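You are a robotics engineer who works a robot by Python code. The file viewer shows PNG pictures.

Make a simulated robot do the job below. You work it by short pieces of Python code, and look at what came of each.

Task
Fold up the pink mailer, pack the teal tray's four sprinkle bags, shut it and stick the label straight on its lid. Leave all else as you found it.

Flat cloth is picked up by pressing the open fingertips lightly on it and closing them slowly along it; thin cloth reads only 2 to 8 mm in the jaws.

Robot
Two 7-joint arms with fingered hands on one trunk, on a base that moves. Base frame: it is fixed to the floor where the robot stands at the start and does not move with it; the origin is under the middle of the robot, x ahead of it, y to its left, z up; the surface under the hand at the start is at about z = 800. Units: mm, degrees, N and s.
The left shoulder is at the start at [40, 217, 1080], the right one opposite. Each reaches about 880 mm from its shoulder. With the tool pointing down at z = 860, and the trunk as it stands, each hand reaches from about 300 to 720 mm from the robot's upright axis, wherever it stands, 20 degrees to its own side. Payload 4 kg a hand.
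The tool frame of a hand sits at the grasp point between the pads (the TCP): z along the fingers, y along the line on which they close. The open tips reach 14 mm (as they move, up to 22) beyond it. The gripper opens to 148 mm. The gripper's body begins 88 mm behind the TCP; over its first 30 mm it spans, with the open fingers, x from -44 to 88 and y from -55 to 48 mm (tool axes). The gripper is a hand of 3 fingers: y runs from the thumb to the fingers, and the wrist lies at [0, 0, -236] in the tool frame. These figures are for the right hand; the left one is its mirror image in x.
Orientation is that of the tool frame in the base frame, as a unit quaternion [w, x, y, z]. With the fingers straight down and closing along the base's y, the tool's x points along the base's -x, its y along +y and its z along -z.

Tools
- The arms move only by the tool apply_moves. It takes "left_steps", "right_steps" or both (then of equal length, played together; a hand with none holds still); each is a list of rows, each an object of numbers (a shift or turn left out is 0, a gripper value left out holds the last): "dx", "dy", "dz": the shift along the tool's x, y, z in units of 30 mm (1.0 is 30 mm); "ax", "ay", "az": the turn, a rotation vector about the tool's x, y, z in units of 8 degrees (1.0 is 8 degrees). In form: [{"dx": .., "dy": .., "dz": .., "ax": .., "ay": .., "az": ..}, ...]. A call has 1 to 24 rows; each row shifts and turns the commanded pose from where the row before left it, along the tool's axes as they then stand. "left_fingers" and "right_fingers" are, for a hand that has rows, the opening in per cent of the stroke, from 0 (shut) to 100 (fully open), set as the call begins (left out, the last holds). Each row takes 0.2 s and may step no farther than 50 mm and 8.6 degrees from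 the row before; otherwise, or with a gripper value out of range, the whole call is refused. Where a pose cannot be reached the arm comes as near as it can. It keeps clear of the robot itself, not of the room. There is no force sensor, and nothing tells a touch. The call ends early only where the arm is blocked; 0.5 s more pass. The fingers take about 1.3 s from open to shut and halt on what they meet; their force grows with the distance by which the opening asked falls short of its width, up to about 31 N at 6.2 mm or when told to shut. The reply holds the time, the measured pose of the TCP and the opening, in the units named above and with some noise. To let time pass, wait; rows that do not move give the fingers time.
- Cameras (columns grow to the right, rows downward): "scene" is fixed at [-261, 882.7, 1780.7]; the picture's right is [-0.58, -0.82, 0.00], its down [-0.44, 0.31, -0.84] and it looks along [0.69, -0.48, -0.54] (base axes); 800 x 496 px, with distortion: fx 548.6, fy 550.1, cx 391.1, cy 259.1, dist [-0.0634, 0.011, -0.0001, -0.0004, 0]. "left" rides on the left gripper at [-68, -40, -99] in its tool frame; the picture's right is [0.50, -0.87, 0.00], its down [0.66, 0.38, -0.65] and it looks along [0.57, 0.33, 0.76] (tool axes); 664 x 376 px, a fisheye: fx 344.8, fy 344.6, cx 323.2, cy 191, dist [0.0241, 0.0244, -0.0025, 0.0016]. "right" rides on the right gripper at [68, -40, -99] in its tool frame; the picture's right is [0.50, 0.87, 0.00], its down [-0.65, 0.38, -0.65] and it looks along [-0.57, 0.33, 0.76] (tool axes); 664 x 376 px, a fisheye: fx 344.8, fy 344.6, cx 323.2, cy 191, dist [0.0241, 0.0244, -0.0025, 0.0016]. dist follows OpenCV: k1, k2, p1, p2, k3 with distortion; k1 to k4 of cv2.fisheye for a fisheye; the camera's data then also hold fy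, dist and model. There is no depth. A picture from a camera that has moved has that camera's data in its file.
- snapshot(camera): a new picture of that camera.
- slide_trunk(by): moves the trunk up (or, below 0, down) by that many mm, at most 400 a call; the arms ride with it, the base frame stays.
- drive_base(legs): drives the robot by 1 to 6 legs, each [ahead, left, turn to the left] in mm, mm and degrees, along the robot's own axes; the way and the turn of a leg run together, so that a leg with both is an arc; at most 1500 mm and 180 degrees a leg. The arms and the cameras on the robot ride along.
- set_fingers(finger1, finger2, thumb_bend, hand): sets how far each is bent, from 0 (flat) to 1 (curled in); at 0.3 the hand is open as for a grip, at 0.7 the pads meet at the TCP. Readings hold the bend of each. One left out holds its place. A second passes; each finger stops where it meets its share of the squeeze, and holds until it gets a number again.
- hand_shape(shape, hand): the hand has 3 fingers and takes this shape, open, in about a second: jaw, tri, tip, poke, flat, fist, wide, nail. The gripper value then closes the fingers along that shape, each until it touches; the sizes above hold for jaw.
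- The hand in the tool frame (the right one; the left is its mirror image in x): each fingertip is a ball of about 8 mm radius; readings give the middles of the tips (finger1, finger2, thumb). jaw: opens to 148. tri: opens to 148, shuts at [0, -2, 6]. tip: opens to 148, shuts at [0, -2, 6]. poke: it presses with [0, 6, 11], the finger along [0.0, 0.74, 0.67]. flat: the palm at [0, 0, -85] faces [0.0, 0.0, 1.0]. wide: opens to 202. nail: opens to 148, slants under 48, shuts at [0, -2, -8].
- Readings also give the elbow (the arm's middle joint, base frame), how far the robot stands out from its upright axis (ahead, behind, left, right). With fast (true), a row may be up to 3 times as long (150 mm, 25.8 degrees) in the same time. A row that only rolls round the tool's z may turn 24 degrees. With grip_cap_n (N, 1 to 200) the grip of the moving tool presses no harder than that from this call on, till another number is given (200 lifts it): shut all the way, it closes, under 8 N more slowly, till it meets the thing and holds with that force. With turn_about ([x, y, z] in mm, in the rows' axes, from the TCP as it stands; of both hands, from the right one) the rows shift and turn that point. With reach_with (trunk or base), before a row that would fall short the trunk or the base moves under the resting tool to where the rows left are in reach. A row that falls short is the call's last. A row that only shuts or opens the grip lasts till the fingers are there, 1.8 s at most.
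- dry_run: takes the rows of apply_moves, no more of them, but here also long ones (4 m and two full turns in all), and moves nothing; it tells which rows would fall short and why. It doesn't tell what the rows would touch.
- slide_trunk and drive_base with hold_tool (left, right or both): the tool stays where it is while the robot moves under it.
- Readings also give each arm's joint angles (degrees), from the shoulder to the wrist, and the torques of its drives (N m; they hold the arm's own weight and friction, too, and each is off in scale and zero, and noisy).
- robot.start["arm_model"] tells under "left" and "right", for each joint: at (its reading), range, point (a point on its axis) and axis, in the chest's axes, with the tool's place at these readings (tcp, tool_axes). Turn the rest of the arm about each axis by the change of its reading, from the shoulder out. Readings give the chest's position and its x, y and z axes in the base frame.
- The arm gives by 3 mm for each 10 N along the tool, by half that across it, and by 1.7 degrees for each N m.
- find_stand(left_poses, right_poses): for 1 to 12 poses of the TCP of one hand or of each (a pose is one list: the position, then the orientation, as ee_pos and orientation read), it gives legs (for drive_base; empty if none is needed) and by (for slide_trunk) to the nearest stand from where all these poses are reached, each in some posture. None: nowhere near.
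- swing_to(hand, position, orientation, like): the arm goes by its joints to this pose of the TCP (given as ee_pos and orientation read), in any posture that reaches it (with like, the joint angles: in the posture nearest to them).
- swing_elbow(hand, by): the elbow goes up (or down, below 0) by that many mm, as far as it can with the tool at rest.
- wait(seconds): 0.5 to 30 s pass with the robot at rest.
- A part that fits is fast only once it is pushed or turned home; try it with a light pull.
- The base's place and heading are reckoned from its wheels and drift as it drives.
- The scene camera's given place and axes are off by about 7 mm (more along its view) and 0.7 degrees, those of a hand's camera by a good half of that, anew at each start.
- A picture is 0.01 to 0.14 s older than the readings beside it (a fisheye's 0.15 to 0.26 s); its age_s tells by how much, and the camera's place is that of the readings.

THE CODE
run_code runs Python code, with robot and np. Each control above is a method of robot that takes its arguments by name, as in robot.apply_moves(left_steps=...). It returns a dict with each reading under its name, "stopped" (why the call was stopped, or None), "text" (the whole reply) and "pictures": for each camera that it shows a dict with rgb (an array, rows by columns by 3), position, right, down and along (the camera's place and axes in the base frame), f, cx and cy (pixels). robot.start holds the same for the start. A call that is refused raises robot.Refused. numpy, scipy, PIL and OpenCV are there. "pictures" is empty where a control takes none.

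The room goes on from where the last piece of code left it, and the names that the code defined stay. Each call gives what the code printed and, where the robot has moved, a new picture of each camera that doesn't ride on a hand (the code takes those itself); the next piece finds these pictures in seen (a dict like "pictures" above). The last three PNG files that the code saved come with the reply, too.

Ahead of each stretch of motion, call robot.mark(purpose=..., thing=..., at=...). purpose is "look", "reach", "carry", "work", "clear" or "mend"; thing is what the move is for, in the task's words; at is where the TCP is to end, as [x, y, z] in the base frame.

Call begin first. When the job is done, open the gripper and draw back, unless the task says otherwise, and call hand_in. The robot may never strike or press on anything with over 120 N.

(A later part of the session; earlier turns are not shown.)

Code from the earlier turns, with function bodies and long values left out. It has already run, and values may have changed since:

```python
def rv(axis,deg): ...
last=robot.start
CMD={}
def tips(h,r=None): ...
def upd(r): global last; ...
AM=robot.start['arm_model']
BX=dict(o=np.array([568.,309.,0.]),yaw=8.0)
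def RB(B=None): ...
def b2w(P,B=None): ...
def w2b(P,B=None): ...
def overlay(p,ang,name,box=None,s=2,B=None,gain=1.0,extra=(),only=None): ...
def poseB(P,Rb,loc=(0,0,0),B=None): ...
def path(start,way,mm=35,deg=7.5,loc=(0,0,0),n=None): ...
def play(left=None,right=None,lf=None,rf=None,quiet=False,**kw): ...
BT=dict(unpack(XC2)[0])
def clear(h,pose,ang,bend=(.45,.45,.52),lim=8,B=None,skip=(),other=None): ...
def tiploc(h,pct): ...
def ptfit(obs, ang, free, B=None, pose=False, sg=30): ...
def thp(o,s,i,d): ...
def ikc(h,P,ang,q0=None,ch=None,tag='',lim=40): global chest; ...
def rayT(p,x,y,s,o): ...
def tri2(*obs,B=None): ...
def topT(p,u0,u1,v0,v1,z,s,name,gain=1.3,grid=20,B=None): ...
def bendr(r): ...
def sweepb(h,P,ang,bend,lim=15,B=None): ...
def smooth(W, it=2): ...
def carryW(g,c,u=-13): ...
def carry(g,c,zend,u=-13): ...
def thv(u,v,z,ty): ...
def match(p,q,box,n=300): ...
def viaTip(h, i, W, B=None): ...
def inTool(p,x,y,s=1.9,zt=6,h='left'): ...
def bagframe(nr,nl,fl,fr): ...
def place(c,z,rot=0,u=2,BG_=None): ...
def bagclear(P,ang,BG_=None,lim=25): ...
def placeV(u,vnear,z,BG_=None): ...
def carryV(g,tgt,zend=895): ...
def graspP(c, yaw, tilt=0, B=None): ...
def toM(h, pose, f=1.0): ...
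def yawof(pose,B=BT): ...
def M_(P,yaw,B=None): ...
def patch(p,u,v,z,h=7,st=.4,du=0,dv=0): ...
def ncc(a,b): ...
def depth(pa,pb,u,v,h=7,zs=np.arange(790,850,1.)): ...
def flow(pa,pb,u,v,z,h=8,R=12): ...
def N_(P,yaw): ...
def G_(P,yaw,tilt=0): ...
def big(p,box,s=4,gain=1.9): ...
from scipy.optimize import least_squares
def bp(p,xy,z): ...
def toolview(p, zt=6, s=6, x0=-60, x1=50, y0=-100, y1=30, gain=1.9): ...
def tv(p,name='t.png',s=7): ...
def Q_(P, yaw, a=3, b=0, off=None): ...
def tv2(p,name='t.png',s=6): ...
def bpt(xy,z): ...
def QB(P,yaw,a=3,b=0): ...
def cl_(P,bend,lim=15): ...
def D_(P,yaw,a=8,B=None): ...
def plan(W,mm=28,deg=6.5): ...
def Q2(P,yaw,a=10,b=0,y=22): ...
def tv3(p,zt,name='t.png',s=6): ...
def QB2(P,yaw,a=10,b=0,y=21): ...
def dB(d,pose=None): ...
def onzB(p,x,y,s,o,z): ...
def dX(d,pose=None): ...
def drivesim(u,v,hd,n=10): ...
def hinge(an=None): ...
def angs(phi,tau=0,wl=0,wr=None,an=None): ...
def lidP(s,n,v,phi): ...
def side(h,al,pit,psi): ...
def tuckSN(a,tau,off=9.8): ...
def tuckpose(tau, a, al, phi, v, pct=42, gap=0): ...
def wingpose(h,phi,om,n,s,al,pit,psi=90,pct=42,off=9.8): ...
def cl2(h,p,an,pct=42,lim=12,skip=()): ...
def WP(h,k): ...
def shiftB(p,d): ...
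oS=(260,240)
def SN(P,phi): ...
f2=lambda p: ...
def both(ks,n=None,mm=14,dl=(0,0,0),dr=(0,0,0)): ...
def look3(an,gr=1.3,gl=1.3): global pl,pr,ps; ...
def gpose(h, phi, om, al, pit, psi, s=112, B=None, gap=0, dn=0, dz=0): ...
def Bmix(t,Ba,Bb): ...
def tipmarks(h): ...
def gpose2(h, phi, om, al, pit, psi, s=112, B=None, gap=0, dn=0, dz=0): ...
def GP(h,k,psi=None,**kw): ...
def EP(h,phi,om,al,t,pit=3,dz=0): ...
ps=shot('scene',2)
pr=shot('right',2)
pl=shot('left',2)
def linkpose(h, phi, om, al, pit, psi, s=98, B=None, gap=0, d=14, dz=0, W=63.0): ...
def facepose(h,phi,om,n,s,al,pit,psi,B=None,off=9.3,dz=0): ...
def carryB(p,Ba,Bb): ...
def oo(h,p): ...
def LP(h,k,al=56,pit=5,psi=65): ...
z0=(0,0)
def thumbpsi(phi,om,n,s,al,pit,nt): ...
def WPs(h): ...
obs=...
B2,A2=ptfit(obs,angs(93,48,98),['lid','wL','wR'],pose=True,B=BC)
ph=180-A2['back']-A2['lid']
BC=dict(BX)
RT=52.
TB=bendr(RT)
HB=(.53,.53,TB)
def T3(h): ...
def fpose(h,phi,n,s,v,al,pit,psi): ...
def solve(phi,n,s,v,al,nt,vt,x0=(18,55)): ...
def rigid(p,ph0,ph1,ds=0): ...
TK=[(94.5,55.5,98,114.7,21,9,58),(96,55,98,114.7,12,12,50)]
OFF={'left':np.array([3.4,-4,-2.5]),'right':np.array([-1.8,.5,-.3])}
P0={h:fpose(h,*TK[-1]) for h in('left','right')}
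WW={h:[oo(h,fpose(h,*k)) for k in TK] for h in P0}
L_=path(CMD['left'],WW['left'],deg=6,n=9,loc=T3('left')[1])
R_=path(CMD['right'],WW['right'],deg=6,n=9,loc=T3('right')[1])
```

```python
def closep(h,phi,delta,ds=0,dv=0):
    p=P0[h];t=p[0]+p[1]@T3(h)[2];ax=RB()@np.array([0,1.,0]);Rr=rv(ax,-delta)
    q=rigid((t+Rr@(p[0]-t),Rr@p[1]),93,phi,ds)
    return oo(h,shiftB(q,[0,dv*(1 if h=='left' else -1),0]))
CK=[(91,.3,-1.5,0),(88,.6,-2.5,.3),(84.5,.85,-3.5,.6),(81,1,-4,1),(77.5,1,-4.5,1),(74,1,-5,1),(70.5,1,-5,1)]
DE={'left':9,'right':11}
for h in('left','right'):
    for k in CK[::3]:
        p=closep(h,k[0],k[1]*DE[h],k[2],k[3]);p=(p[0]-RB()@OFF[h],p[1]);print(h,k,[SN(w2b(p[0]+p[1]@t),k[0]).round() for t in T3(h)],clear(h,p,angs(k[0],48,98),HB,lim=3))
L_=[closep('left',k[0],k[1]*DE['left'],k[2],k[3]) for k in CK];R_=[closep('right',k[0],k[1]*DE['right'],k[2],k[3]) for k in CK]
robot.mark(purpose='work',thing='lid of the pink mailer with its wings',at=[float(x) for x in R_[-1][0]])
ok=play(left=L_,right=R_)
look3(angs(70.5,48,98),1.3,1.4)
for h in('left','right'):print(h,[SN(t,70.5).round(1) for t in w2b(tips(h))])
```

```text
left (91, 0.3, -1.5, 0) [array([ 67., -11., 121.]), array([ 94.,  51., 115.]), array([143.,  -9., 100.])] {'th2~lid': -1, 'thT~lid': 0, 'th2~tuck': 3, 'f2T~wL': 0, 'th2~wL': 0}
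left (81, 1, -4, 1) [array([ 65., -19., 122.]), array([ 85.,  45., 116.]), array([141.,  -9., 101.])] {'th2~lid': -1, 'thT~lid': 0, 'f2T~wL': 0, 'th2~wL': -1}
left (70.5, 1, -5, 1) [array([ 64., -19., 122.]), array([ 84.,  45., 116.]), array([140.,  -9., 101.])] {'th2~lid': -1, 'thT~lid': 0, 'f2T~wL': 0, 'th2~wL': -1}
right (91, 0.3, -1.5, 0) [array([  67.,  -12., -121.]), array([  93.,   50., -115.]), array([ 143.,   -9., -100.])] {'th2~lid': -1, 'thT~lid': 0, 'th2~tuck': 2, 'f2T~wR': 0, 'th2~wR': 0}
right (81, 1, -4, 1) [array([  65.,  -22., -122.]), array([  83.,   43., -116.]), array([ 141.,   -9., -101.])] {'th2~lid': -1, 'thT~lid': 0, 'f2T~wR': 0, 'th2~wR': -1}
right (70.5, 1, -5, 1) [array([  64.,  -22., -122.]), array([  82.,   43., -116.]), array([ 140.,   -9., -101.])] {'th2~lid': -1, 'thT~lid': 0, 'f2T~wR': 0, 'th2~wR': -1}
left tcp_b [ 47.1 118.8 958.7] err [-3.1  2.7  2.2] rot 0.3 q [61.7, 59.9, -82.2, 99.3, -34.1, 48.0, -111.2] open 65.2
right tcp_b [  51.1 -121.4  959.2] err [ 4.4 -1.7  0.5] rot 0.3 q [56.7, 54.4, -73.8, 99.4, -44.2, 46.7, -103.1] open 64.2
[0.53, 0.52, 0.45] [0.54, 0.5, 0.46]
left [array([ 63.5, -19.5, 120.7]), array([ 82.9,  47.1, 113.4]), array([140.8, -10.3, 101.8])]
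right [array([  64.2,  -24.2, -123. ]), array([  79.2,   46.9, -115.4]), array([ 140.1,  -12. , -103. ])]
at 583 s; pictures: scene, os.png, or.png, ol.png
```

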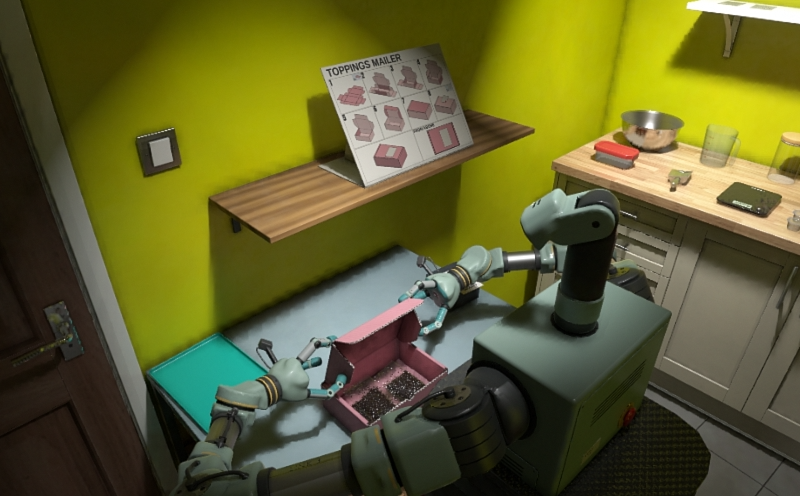

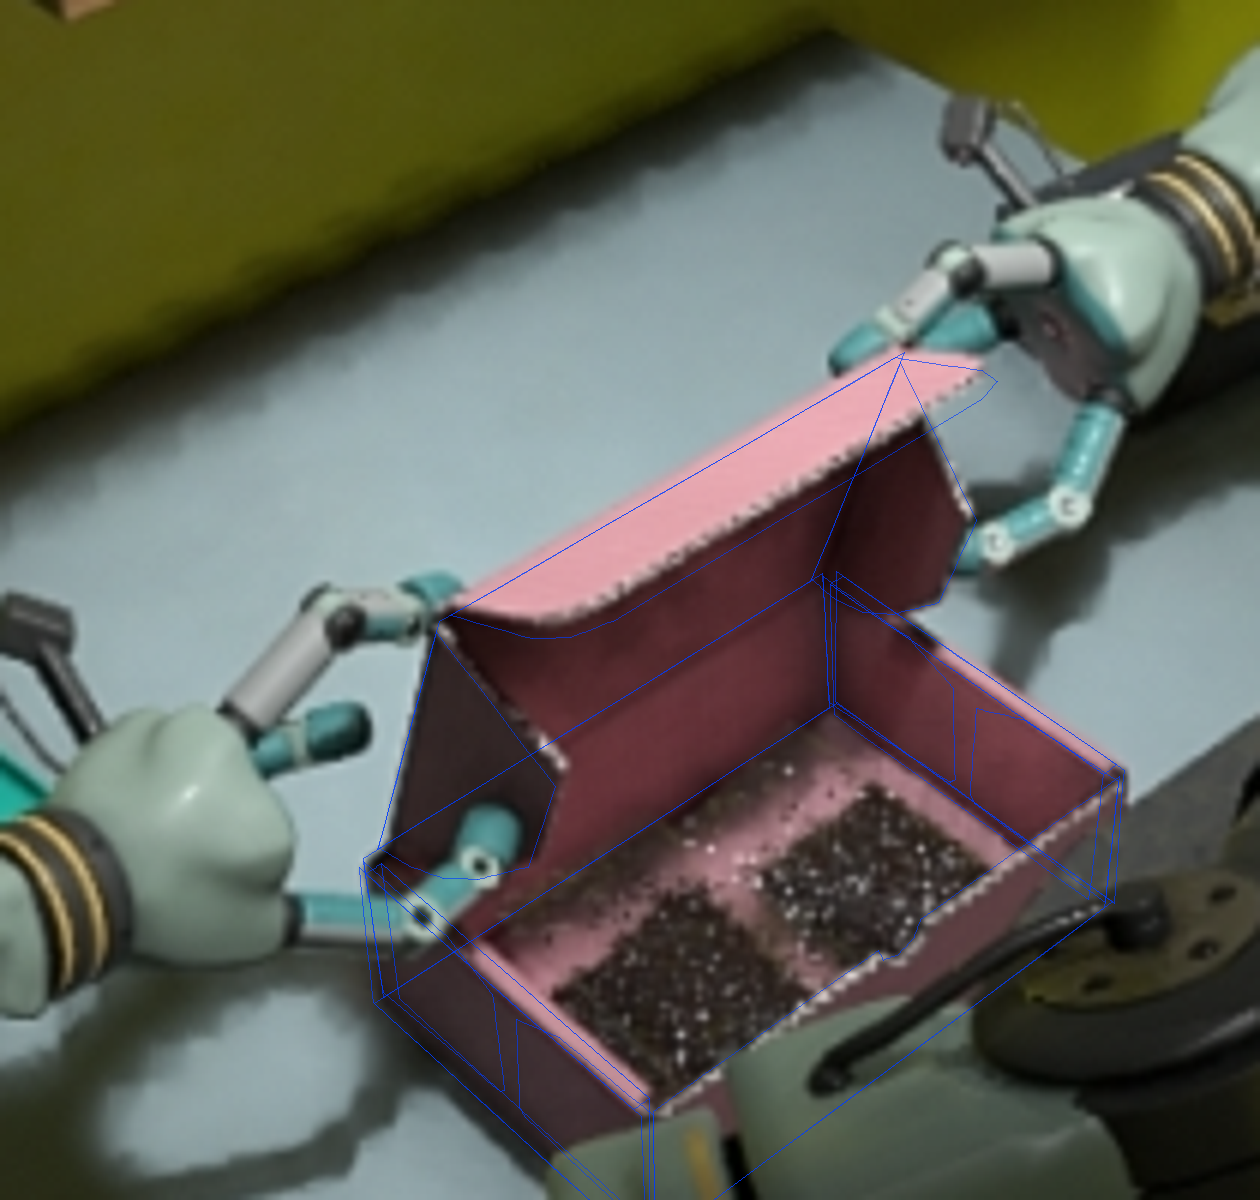

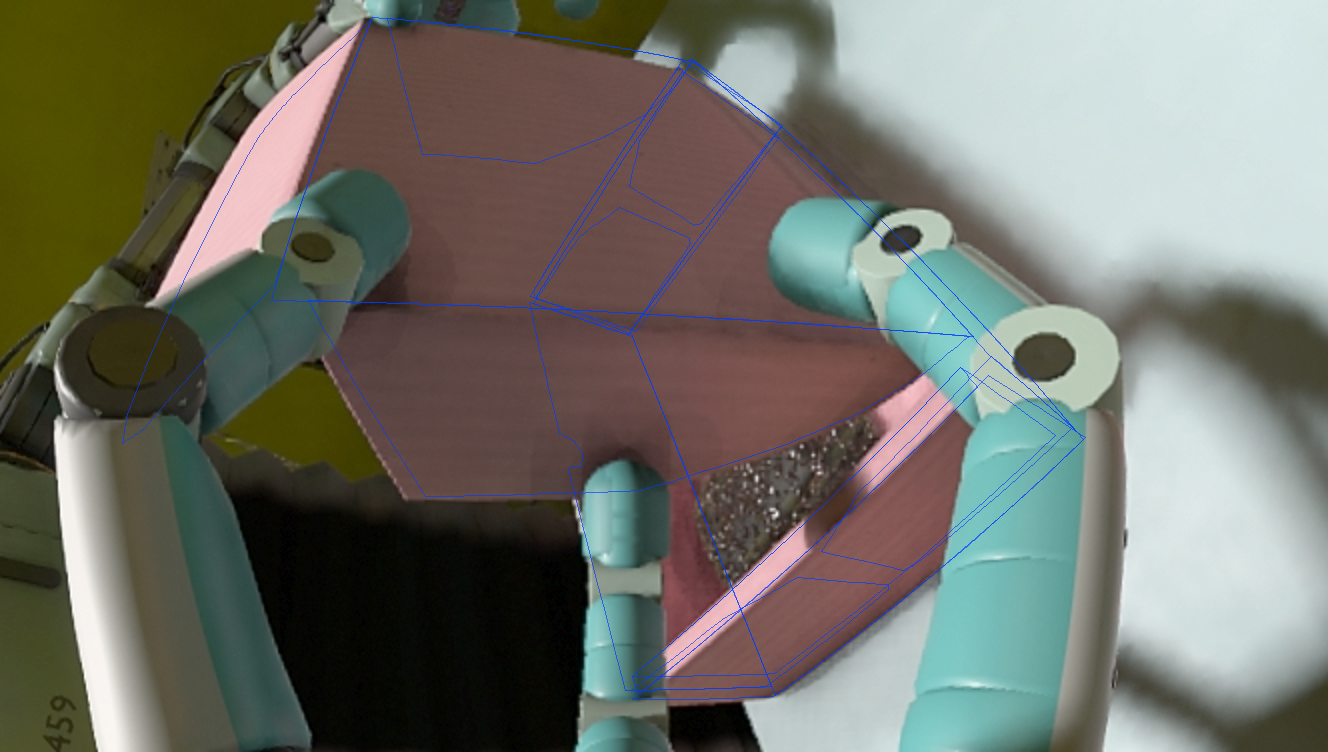

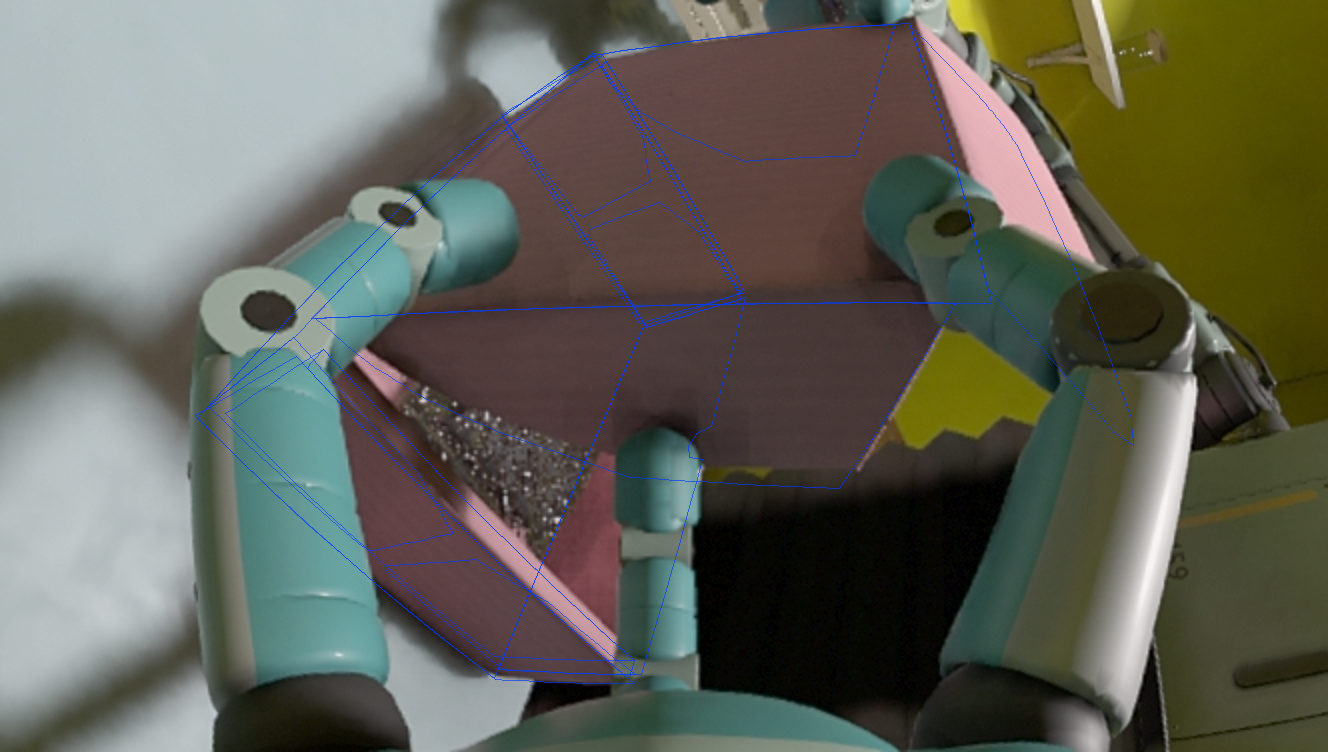

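```python
OFF['right']=np.array([-3.,1.,-.3])
CK=[(67,1,-5,1),(63,1,-5,1),(59,1,-5,1),(55,1,-5,1),(52,1,-5,1),(49,1,-5,1),(46.5,1,-5,1)]
for h in('left','right'):
    p=closep(h,46.5,DE[h],-5,1);p=(p[0]-RB()@OFF[h],p[1]);print(clear(h,p,angs(46.5,45,98),(.53,.51,TB),lim=7))
L_=[closep('left',k[0],k[1]*DE['left'],k[2],k[3]) for k in CK];R_=[closep('right',k[0],k[1]*DE['right'],k[2],k[3]) for k in CK]
robot.mark(purpose='work',thing='lid of the pink mailer with its wings',at=[float(x) for x in R_[-1][0]])
ok=play(left=L_,right=R_)
look3(angs(46.5,44,98),1.3,1.4)
for h in('left','right'):print(h,[SN(t,46.5).round(1) for t in w2b(tips(h))])
```

```text
{'th2~lid': -1, 'thT~lid': 0, 'th2~tuck': 4, 'f22~wL': 6, 'f2T~wL': 1, 'th2~wL': -1, 'thT~wL': 5}
{'th2~lid': -1, 'thT~lid': 0, 'th2~tuck': 4, 'f22~wR': 6, 'f2T~wR': 0, 'th2~wR': -1, 'thT~wR': 5}
left tcp_b [ 15.  119.  932.8] err [-3.5  2.9 -0.9] rot 0.3 q [45.2, 62.7, -70.6, 106.2, -31.9, 39.8, -137.9] open 64.9
right tcp_b [  14.2 -119.3  937.2] err [ 0.5 -0.2  0.6] rot 0.5 q [41.5, 56.8, -63.6, 107.4, -44.8, 37.8, -127.2] open 64.4
[0.53, 0.52, 0.45] [0.54, 0.5, 0.45]
left [array([ 61.4, -16.8, 121. ]), array([ 80.9,  49.7, 113.6]), array([138.7,  -7.8, 102.1])]
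right [array([  67. ,  -20.2, -120.9]), array([  81.9,   50. , -114.4]), array([ 142.7,   -7.8, -101.9])]
at 585 s; pictures: scene, os.png, or.png, ol.png
```

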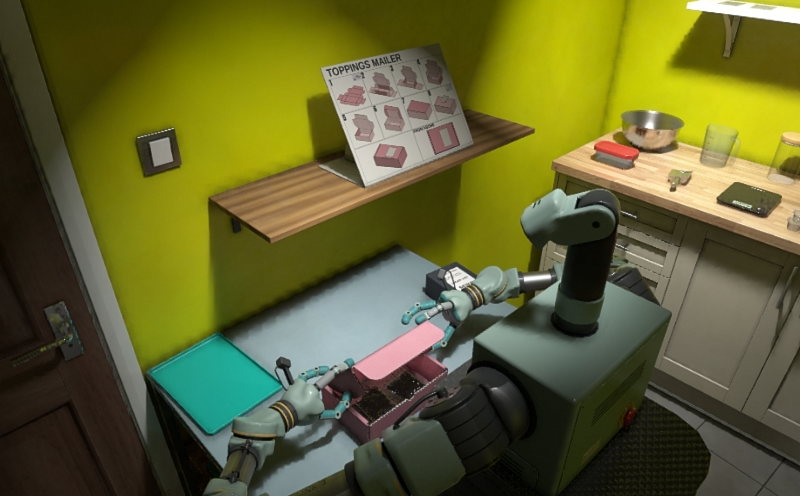

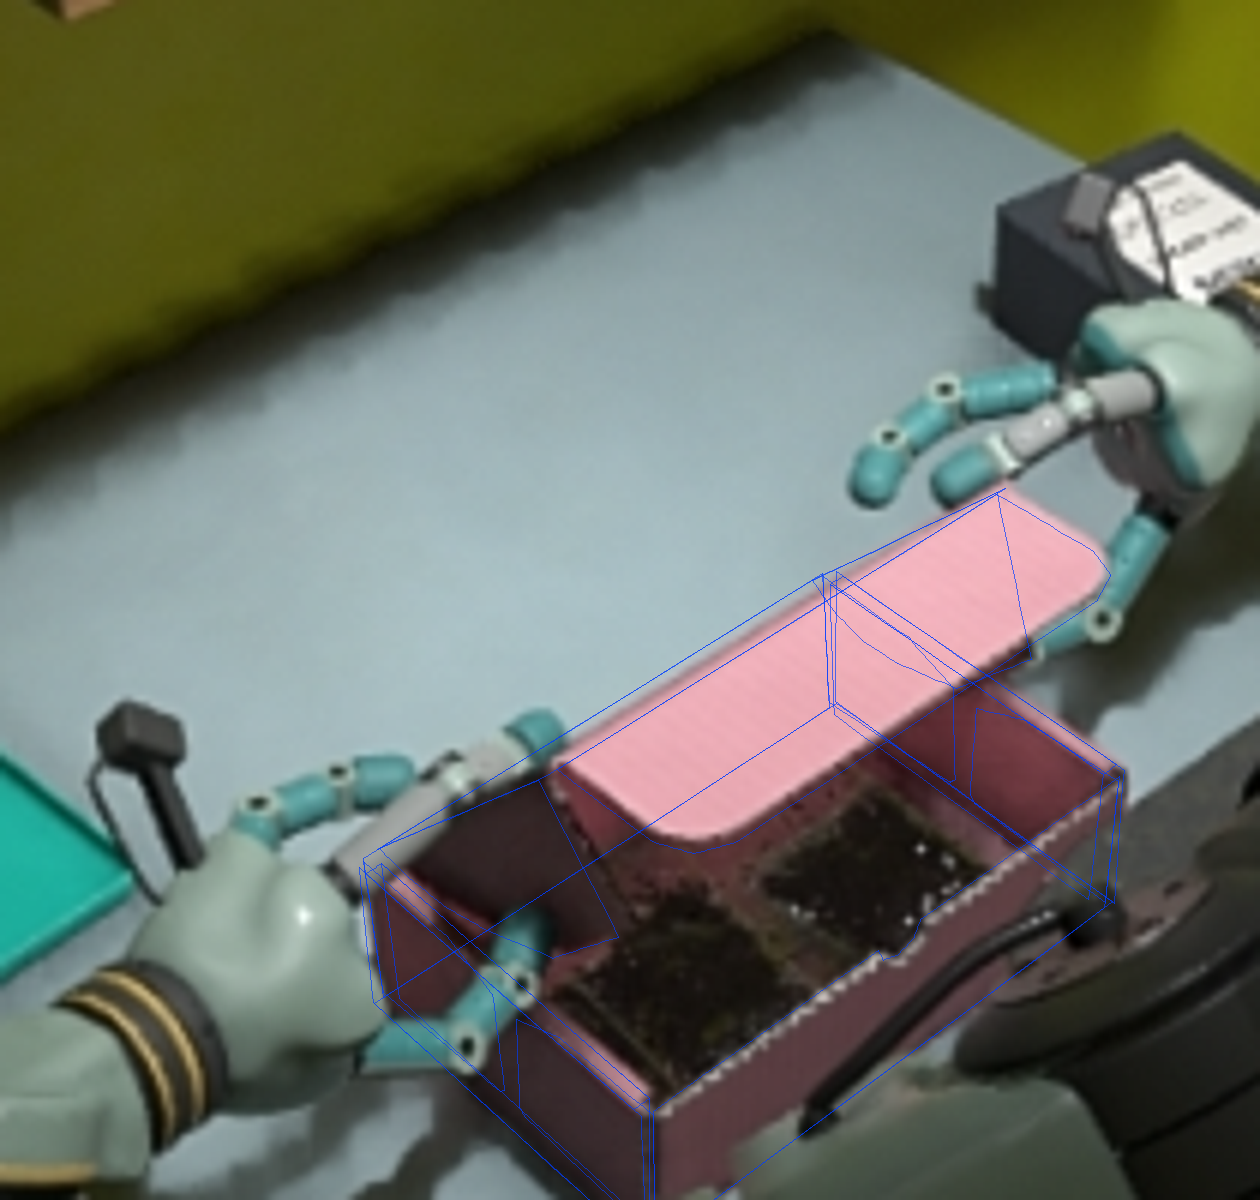

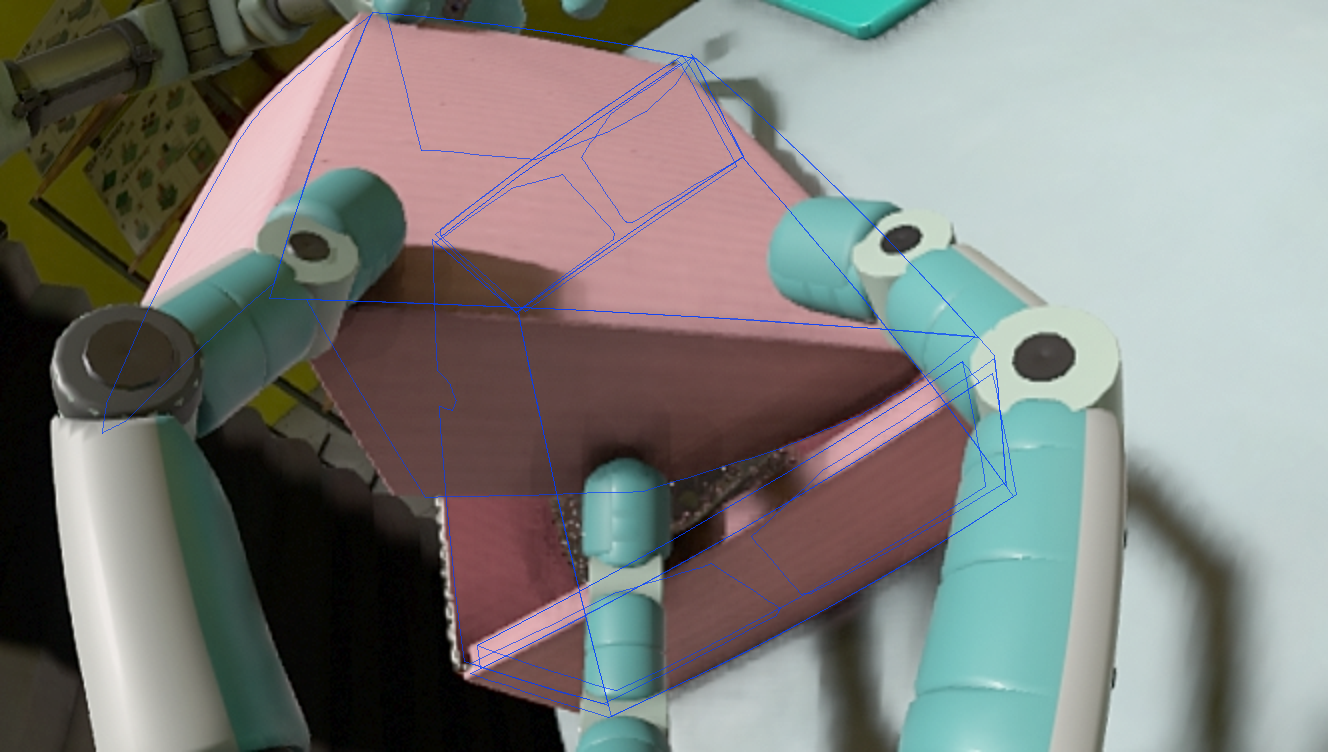

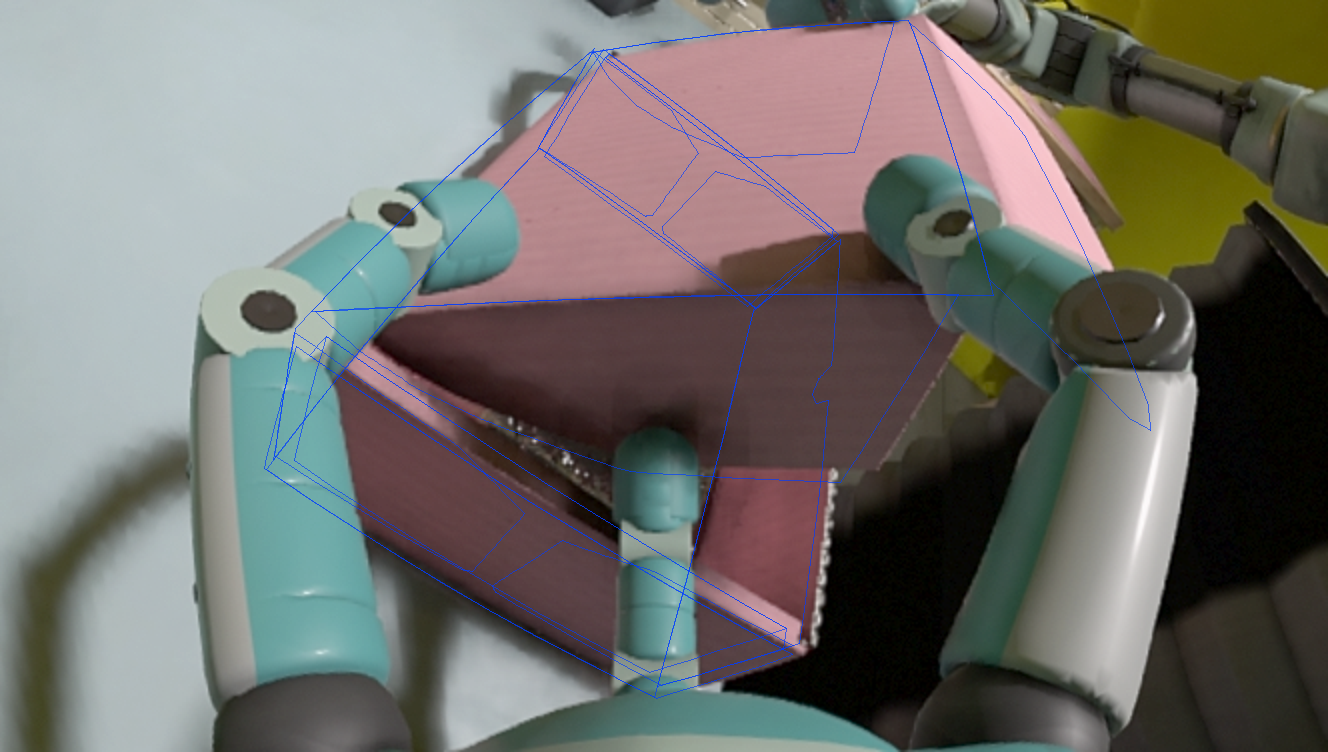

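```python
obs=[(pl,'wL',(279,176),(878,467),2,z0),(pl,'front',(-153.5,120),(812,645),2,z0),(pl,'lid',(308.5,-113),(912,15),2,z0),(pl,'back',(152.5,-120),(600,53),2,z0),
(pr,'wR',(279,-176),(394,494),2,z0),(pr,'front',(-153.5,-120),(462,670),2,z0),(pr,'lid',(308.5,113),(370,13),2,z0),
(ps,'lid',(308.5,113),(553,766),6,oS),(ps,'tuck',(308.5,-108),(1004,484),6,oS),(ps,'tuck',(378,88),(738,834),6,oS),(ps,'front',(-153.5,-120),(1116,774),6,oS),(ps,'front',(-153.5,120),(654,1110),6,oS)]
B2,A2=ptfit(obs,angs(46,44,98),['lid','wL','wR','tuck'],pose=True,B=BC)
ph=180-A2['back']-A2['lid'];print(ph,w2b(B2['o'],BT),B2['yaw']-BT['yaw'])
overlay(pr,A2,'or.png',(100,0,560,376),3,gain=1.2,B=B2)
overlay(pl,A2,'ol.png',(100,0,560,376),3,gain=1.2,B=B2)
print(AM['left']['range'],AM['right']['range'])
```

```text
[-5.6 -0.8  0.6] {'lid': 44.3, 'wL': 100.6, 'wR': 98.0, 'tuck': 48.1} [[-3.7, -0.1], [1.8, 1.2], [1.2, -2.1], [0.5, 0.4], [3.7, -0.1], [-3.7, 0.7], [-3.8, -3.3], [-0.5, 0.1], [-1.2, -0.5], [0.9, -0.0], [2.4, 1.1], [2.7, 1.6]]
49.22411727201777 [-64.6  53.    0. ] -0.12147952549640628
[[-66.0, 170.0], [-23.0, 147.0], [-147.0, 147.0], [2.0, 144.0], [-164.0, 164.0], [-164.0, 164.0], [-172.0, 172.0]] [[-66.0, 170.0], [-23.0, 147.0], [-147.0, 147.0], [2.0, 144.0], [-164.0, 164.0], [-164.0, 164.0], [-172.0, 172.0]]
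at 585 s; pictures: or.png, ol.png
```

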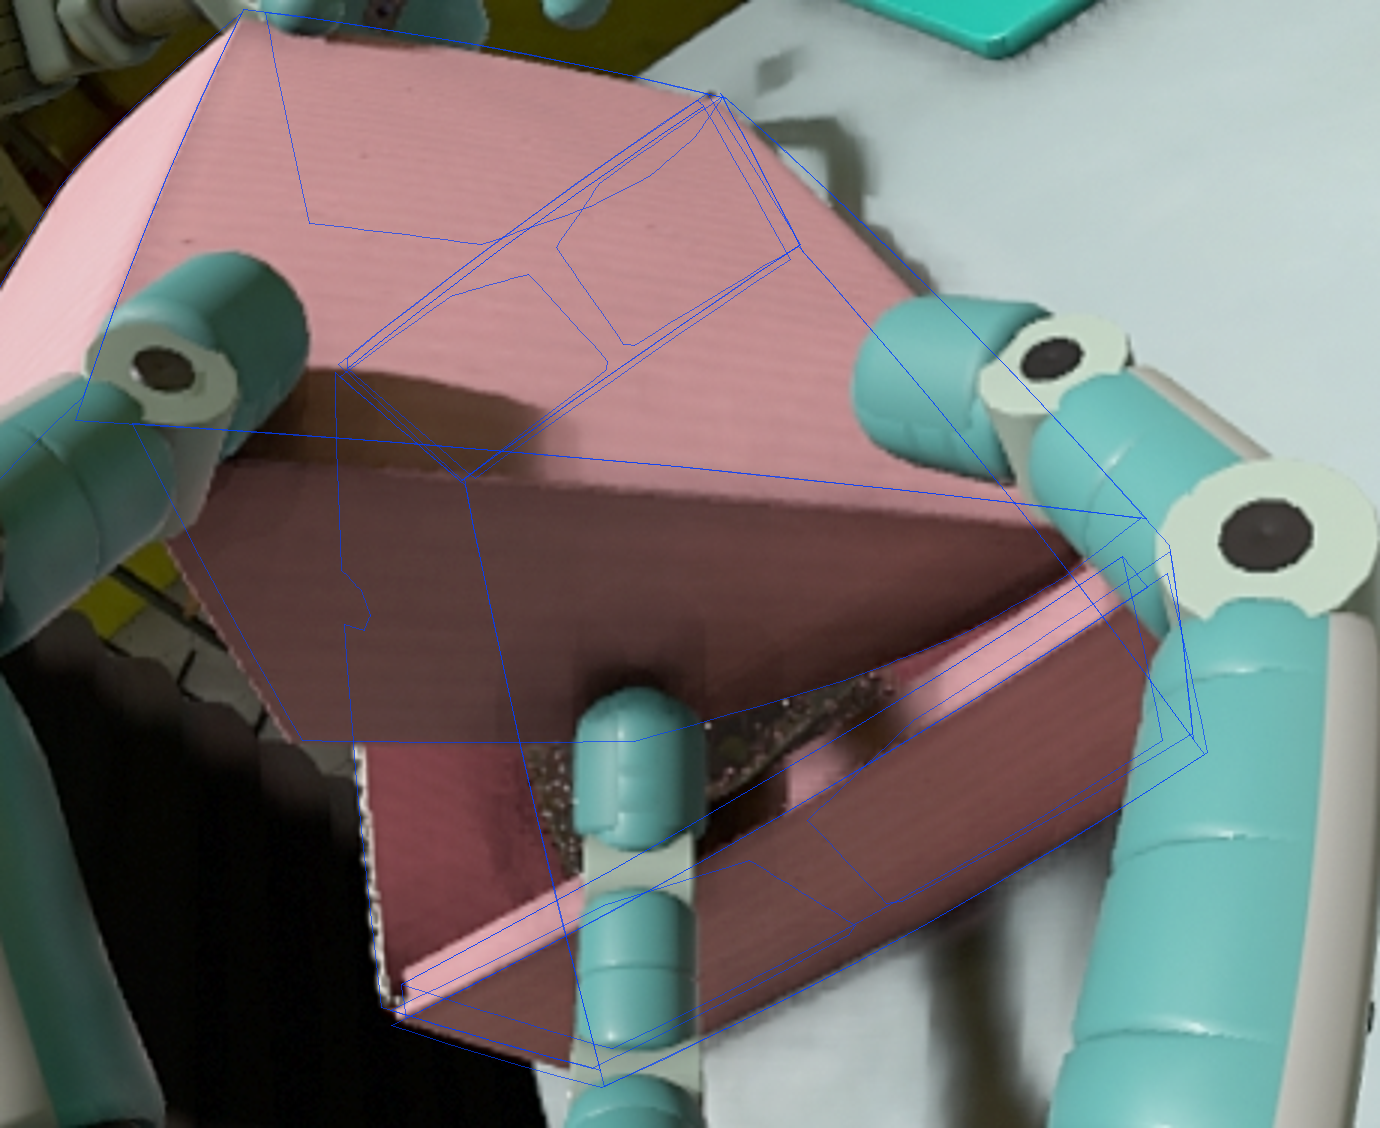

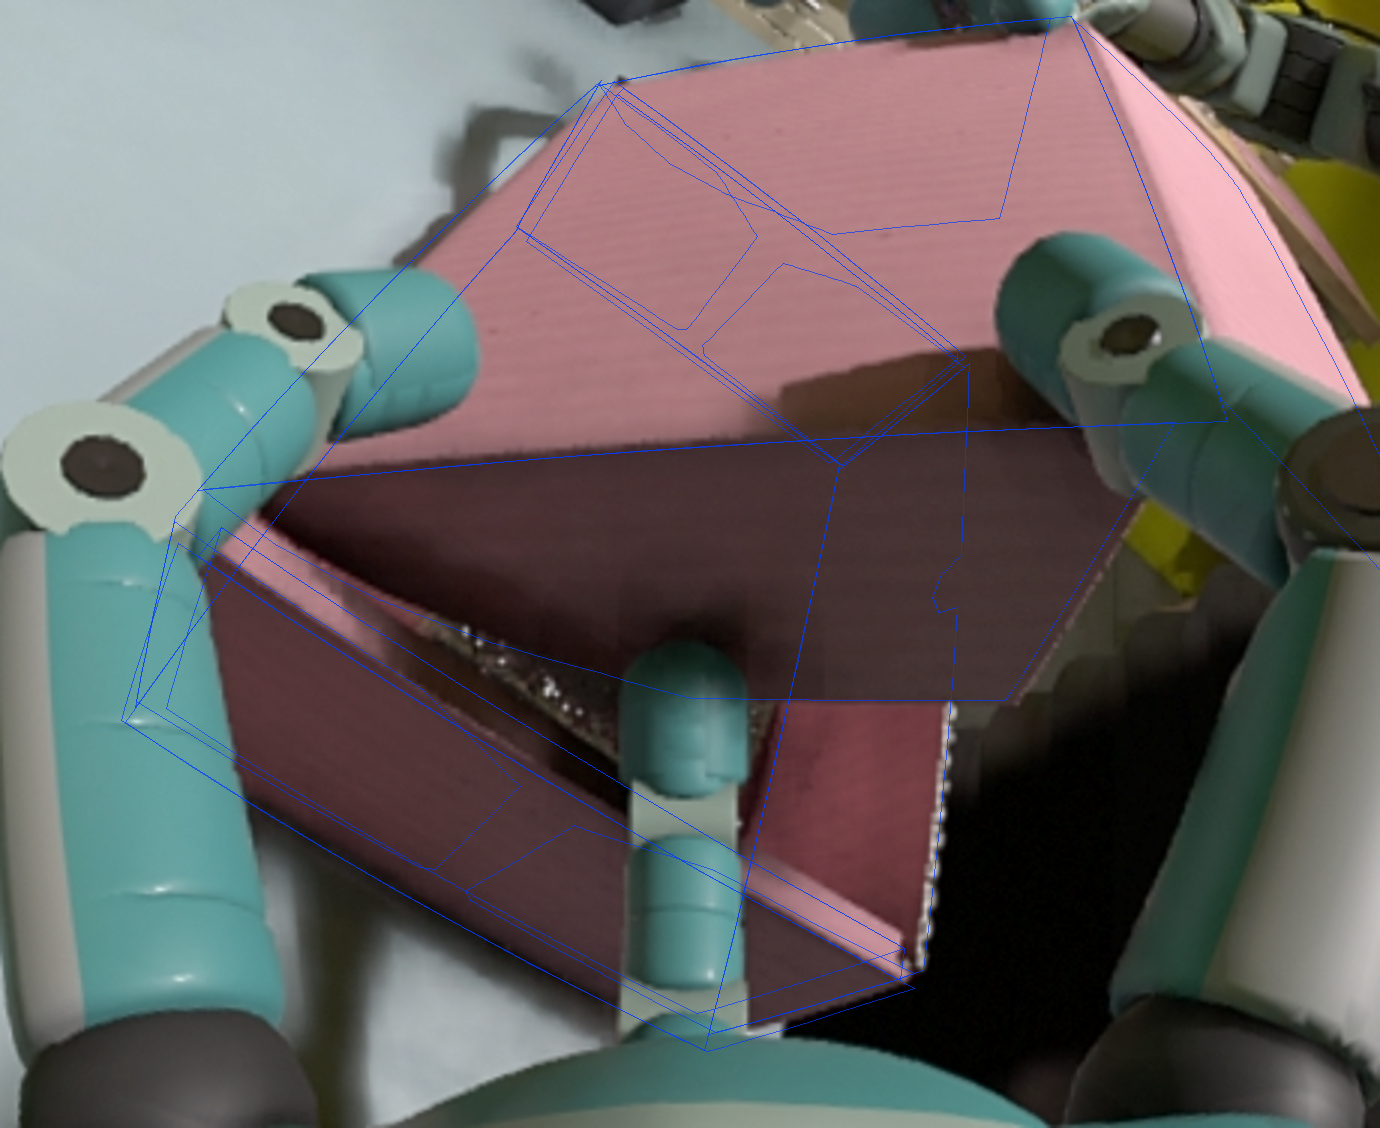

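```python
B2,A2=ptfit(obs,angs(46,44,98),['back','lid','wL','wR','tuck','front'],pose=False,B=BC)
ph=180-A2['back']-A2['lid'];print(ph,hinge(A2))
B3,A3=ptfit(obs,angs(46,44,98),['back','lid','wL','wR','tuck'],pose=True,B=BC)
print(180-A3['back']-A3['lid'],hinge(A3))
overlay(pr,A2,'or.png',(100,0,560,376),3,gain=1.2,B=B2)
overlay(pl,A2,'ol.png',(100,0,560,376),3,gain=1.2,B=B2)
overlay(ps,A2,'os.png',(300,300,460,440),8,B=B2)
```

```text
[-0. -0.  0.] {'back': 91.7, 'lid': 39.1, 'wL': 101.7, 'wR': 98.1, 'tuck': 47.0, 'front': 85.7} [[-3.7, -0.1], [-3.1, 1.2], [3.2, 0.0], [2.5, 1.6], [0.4, -0.0], [-2.4, -2.4], [-3.7, -3.5], [-0.9, 0.4], [-0.7, 0.2], [0.3, -0.0], [1.5, 1.2], [0.9, 1.1]]
49.15215516977476 [ 77.8   0.  873.3]
[-2.9 -0.7  0.7] {'back': 89.5, 'lid': 41.3, 'wL': 101.3, 'wR': 98.5, 'tuck': 47.3} [[-1.8, -0.0], [-1.0, -0.4], [2.2, -1.3], [1.4, 0.9], [1.9, -0.0], [-0.4, -0.9], [-5.0, -2.4], [-0.1, 0.5], [-0.8, -0.2], [1.4, -0.1], [1.5, 0.5], [1.9, 1.0]]
49.1994096701326 [ 80.6   0.  873.3]
at 585 s; pictures: or.png, ol.png, os.png
```

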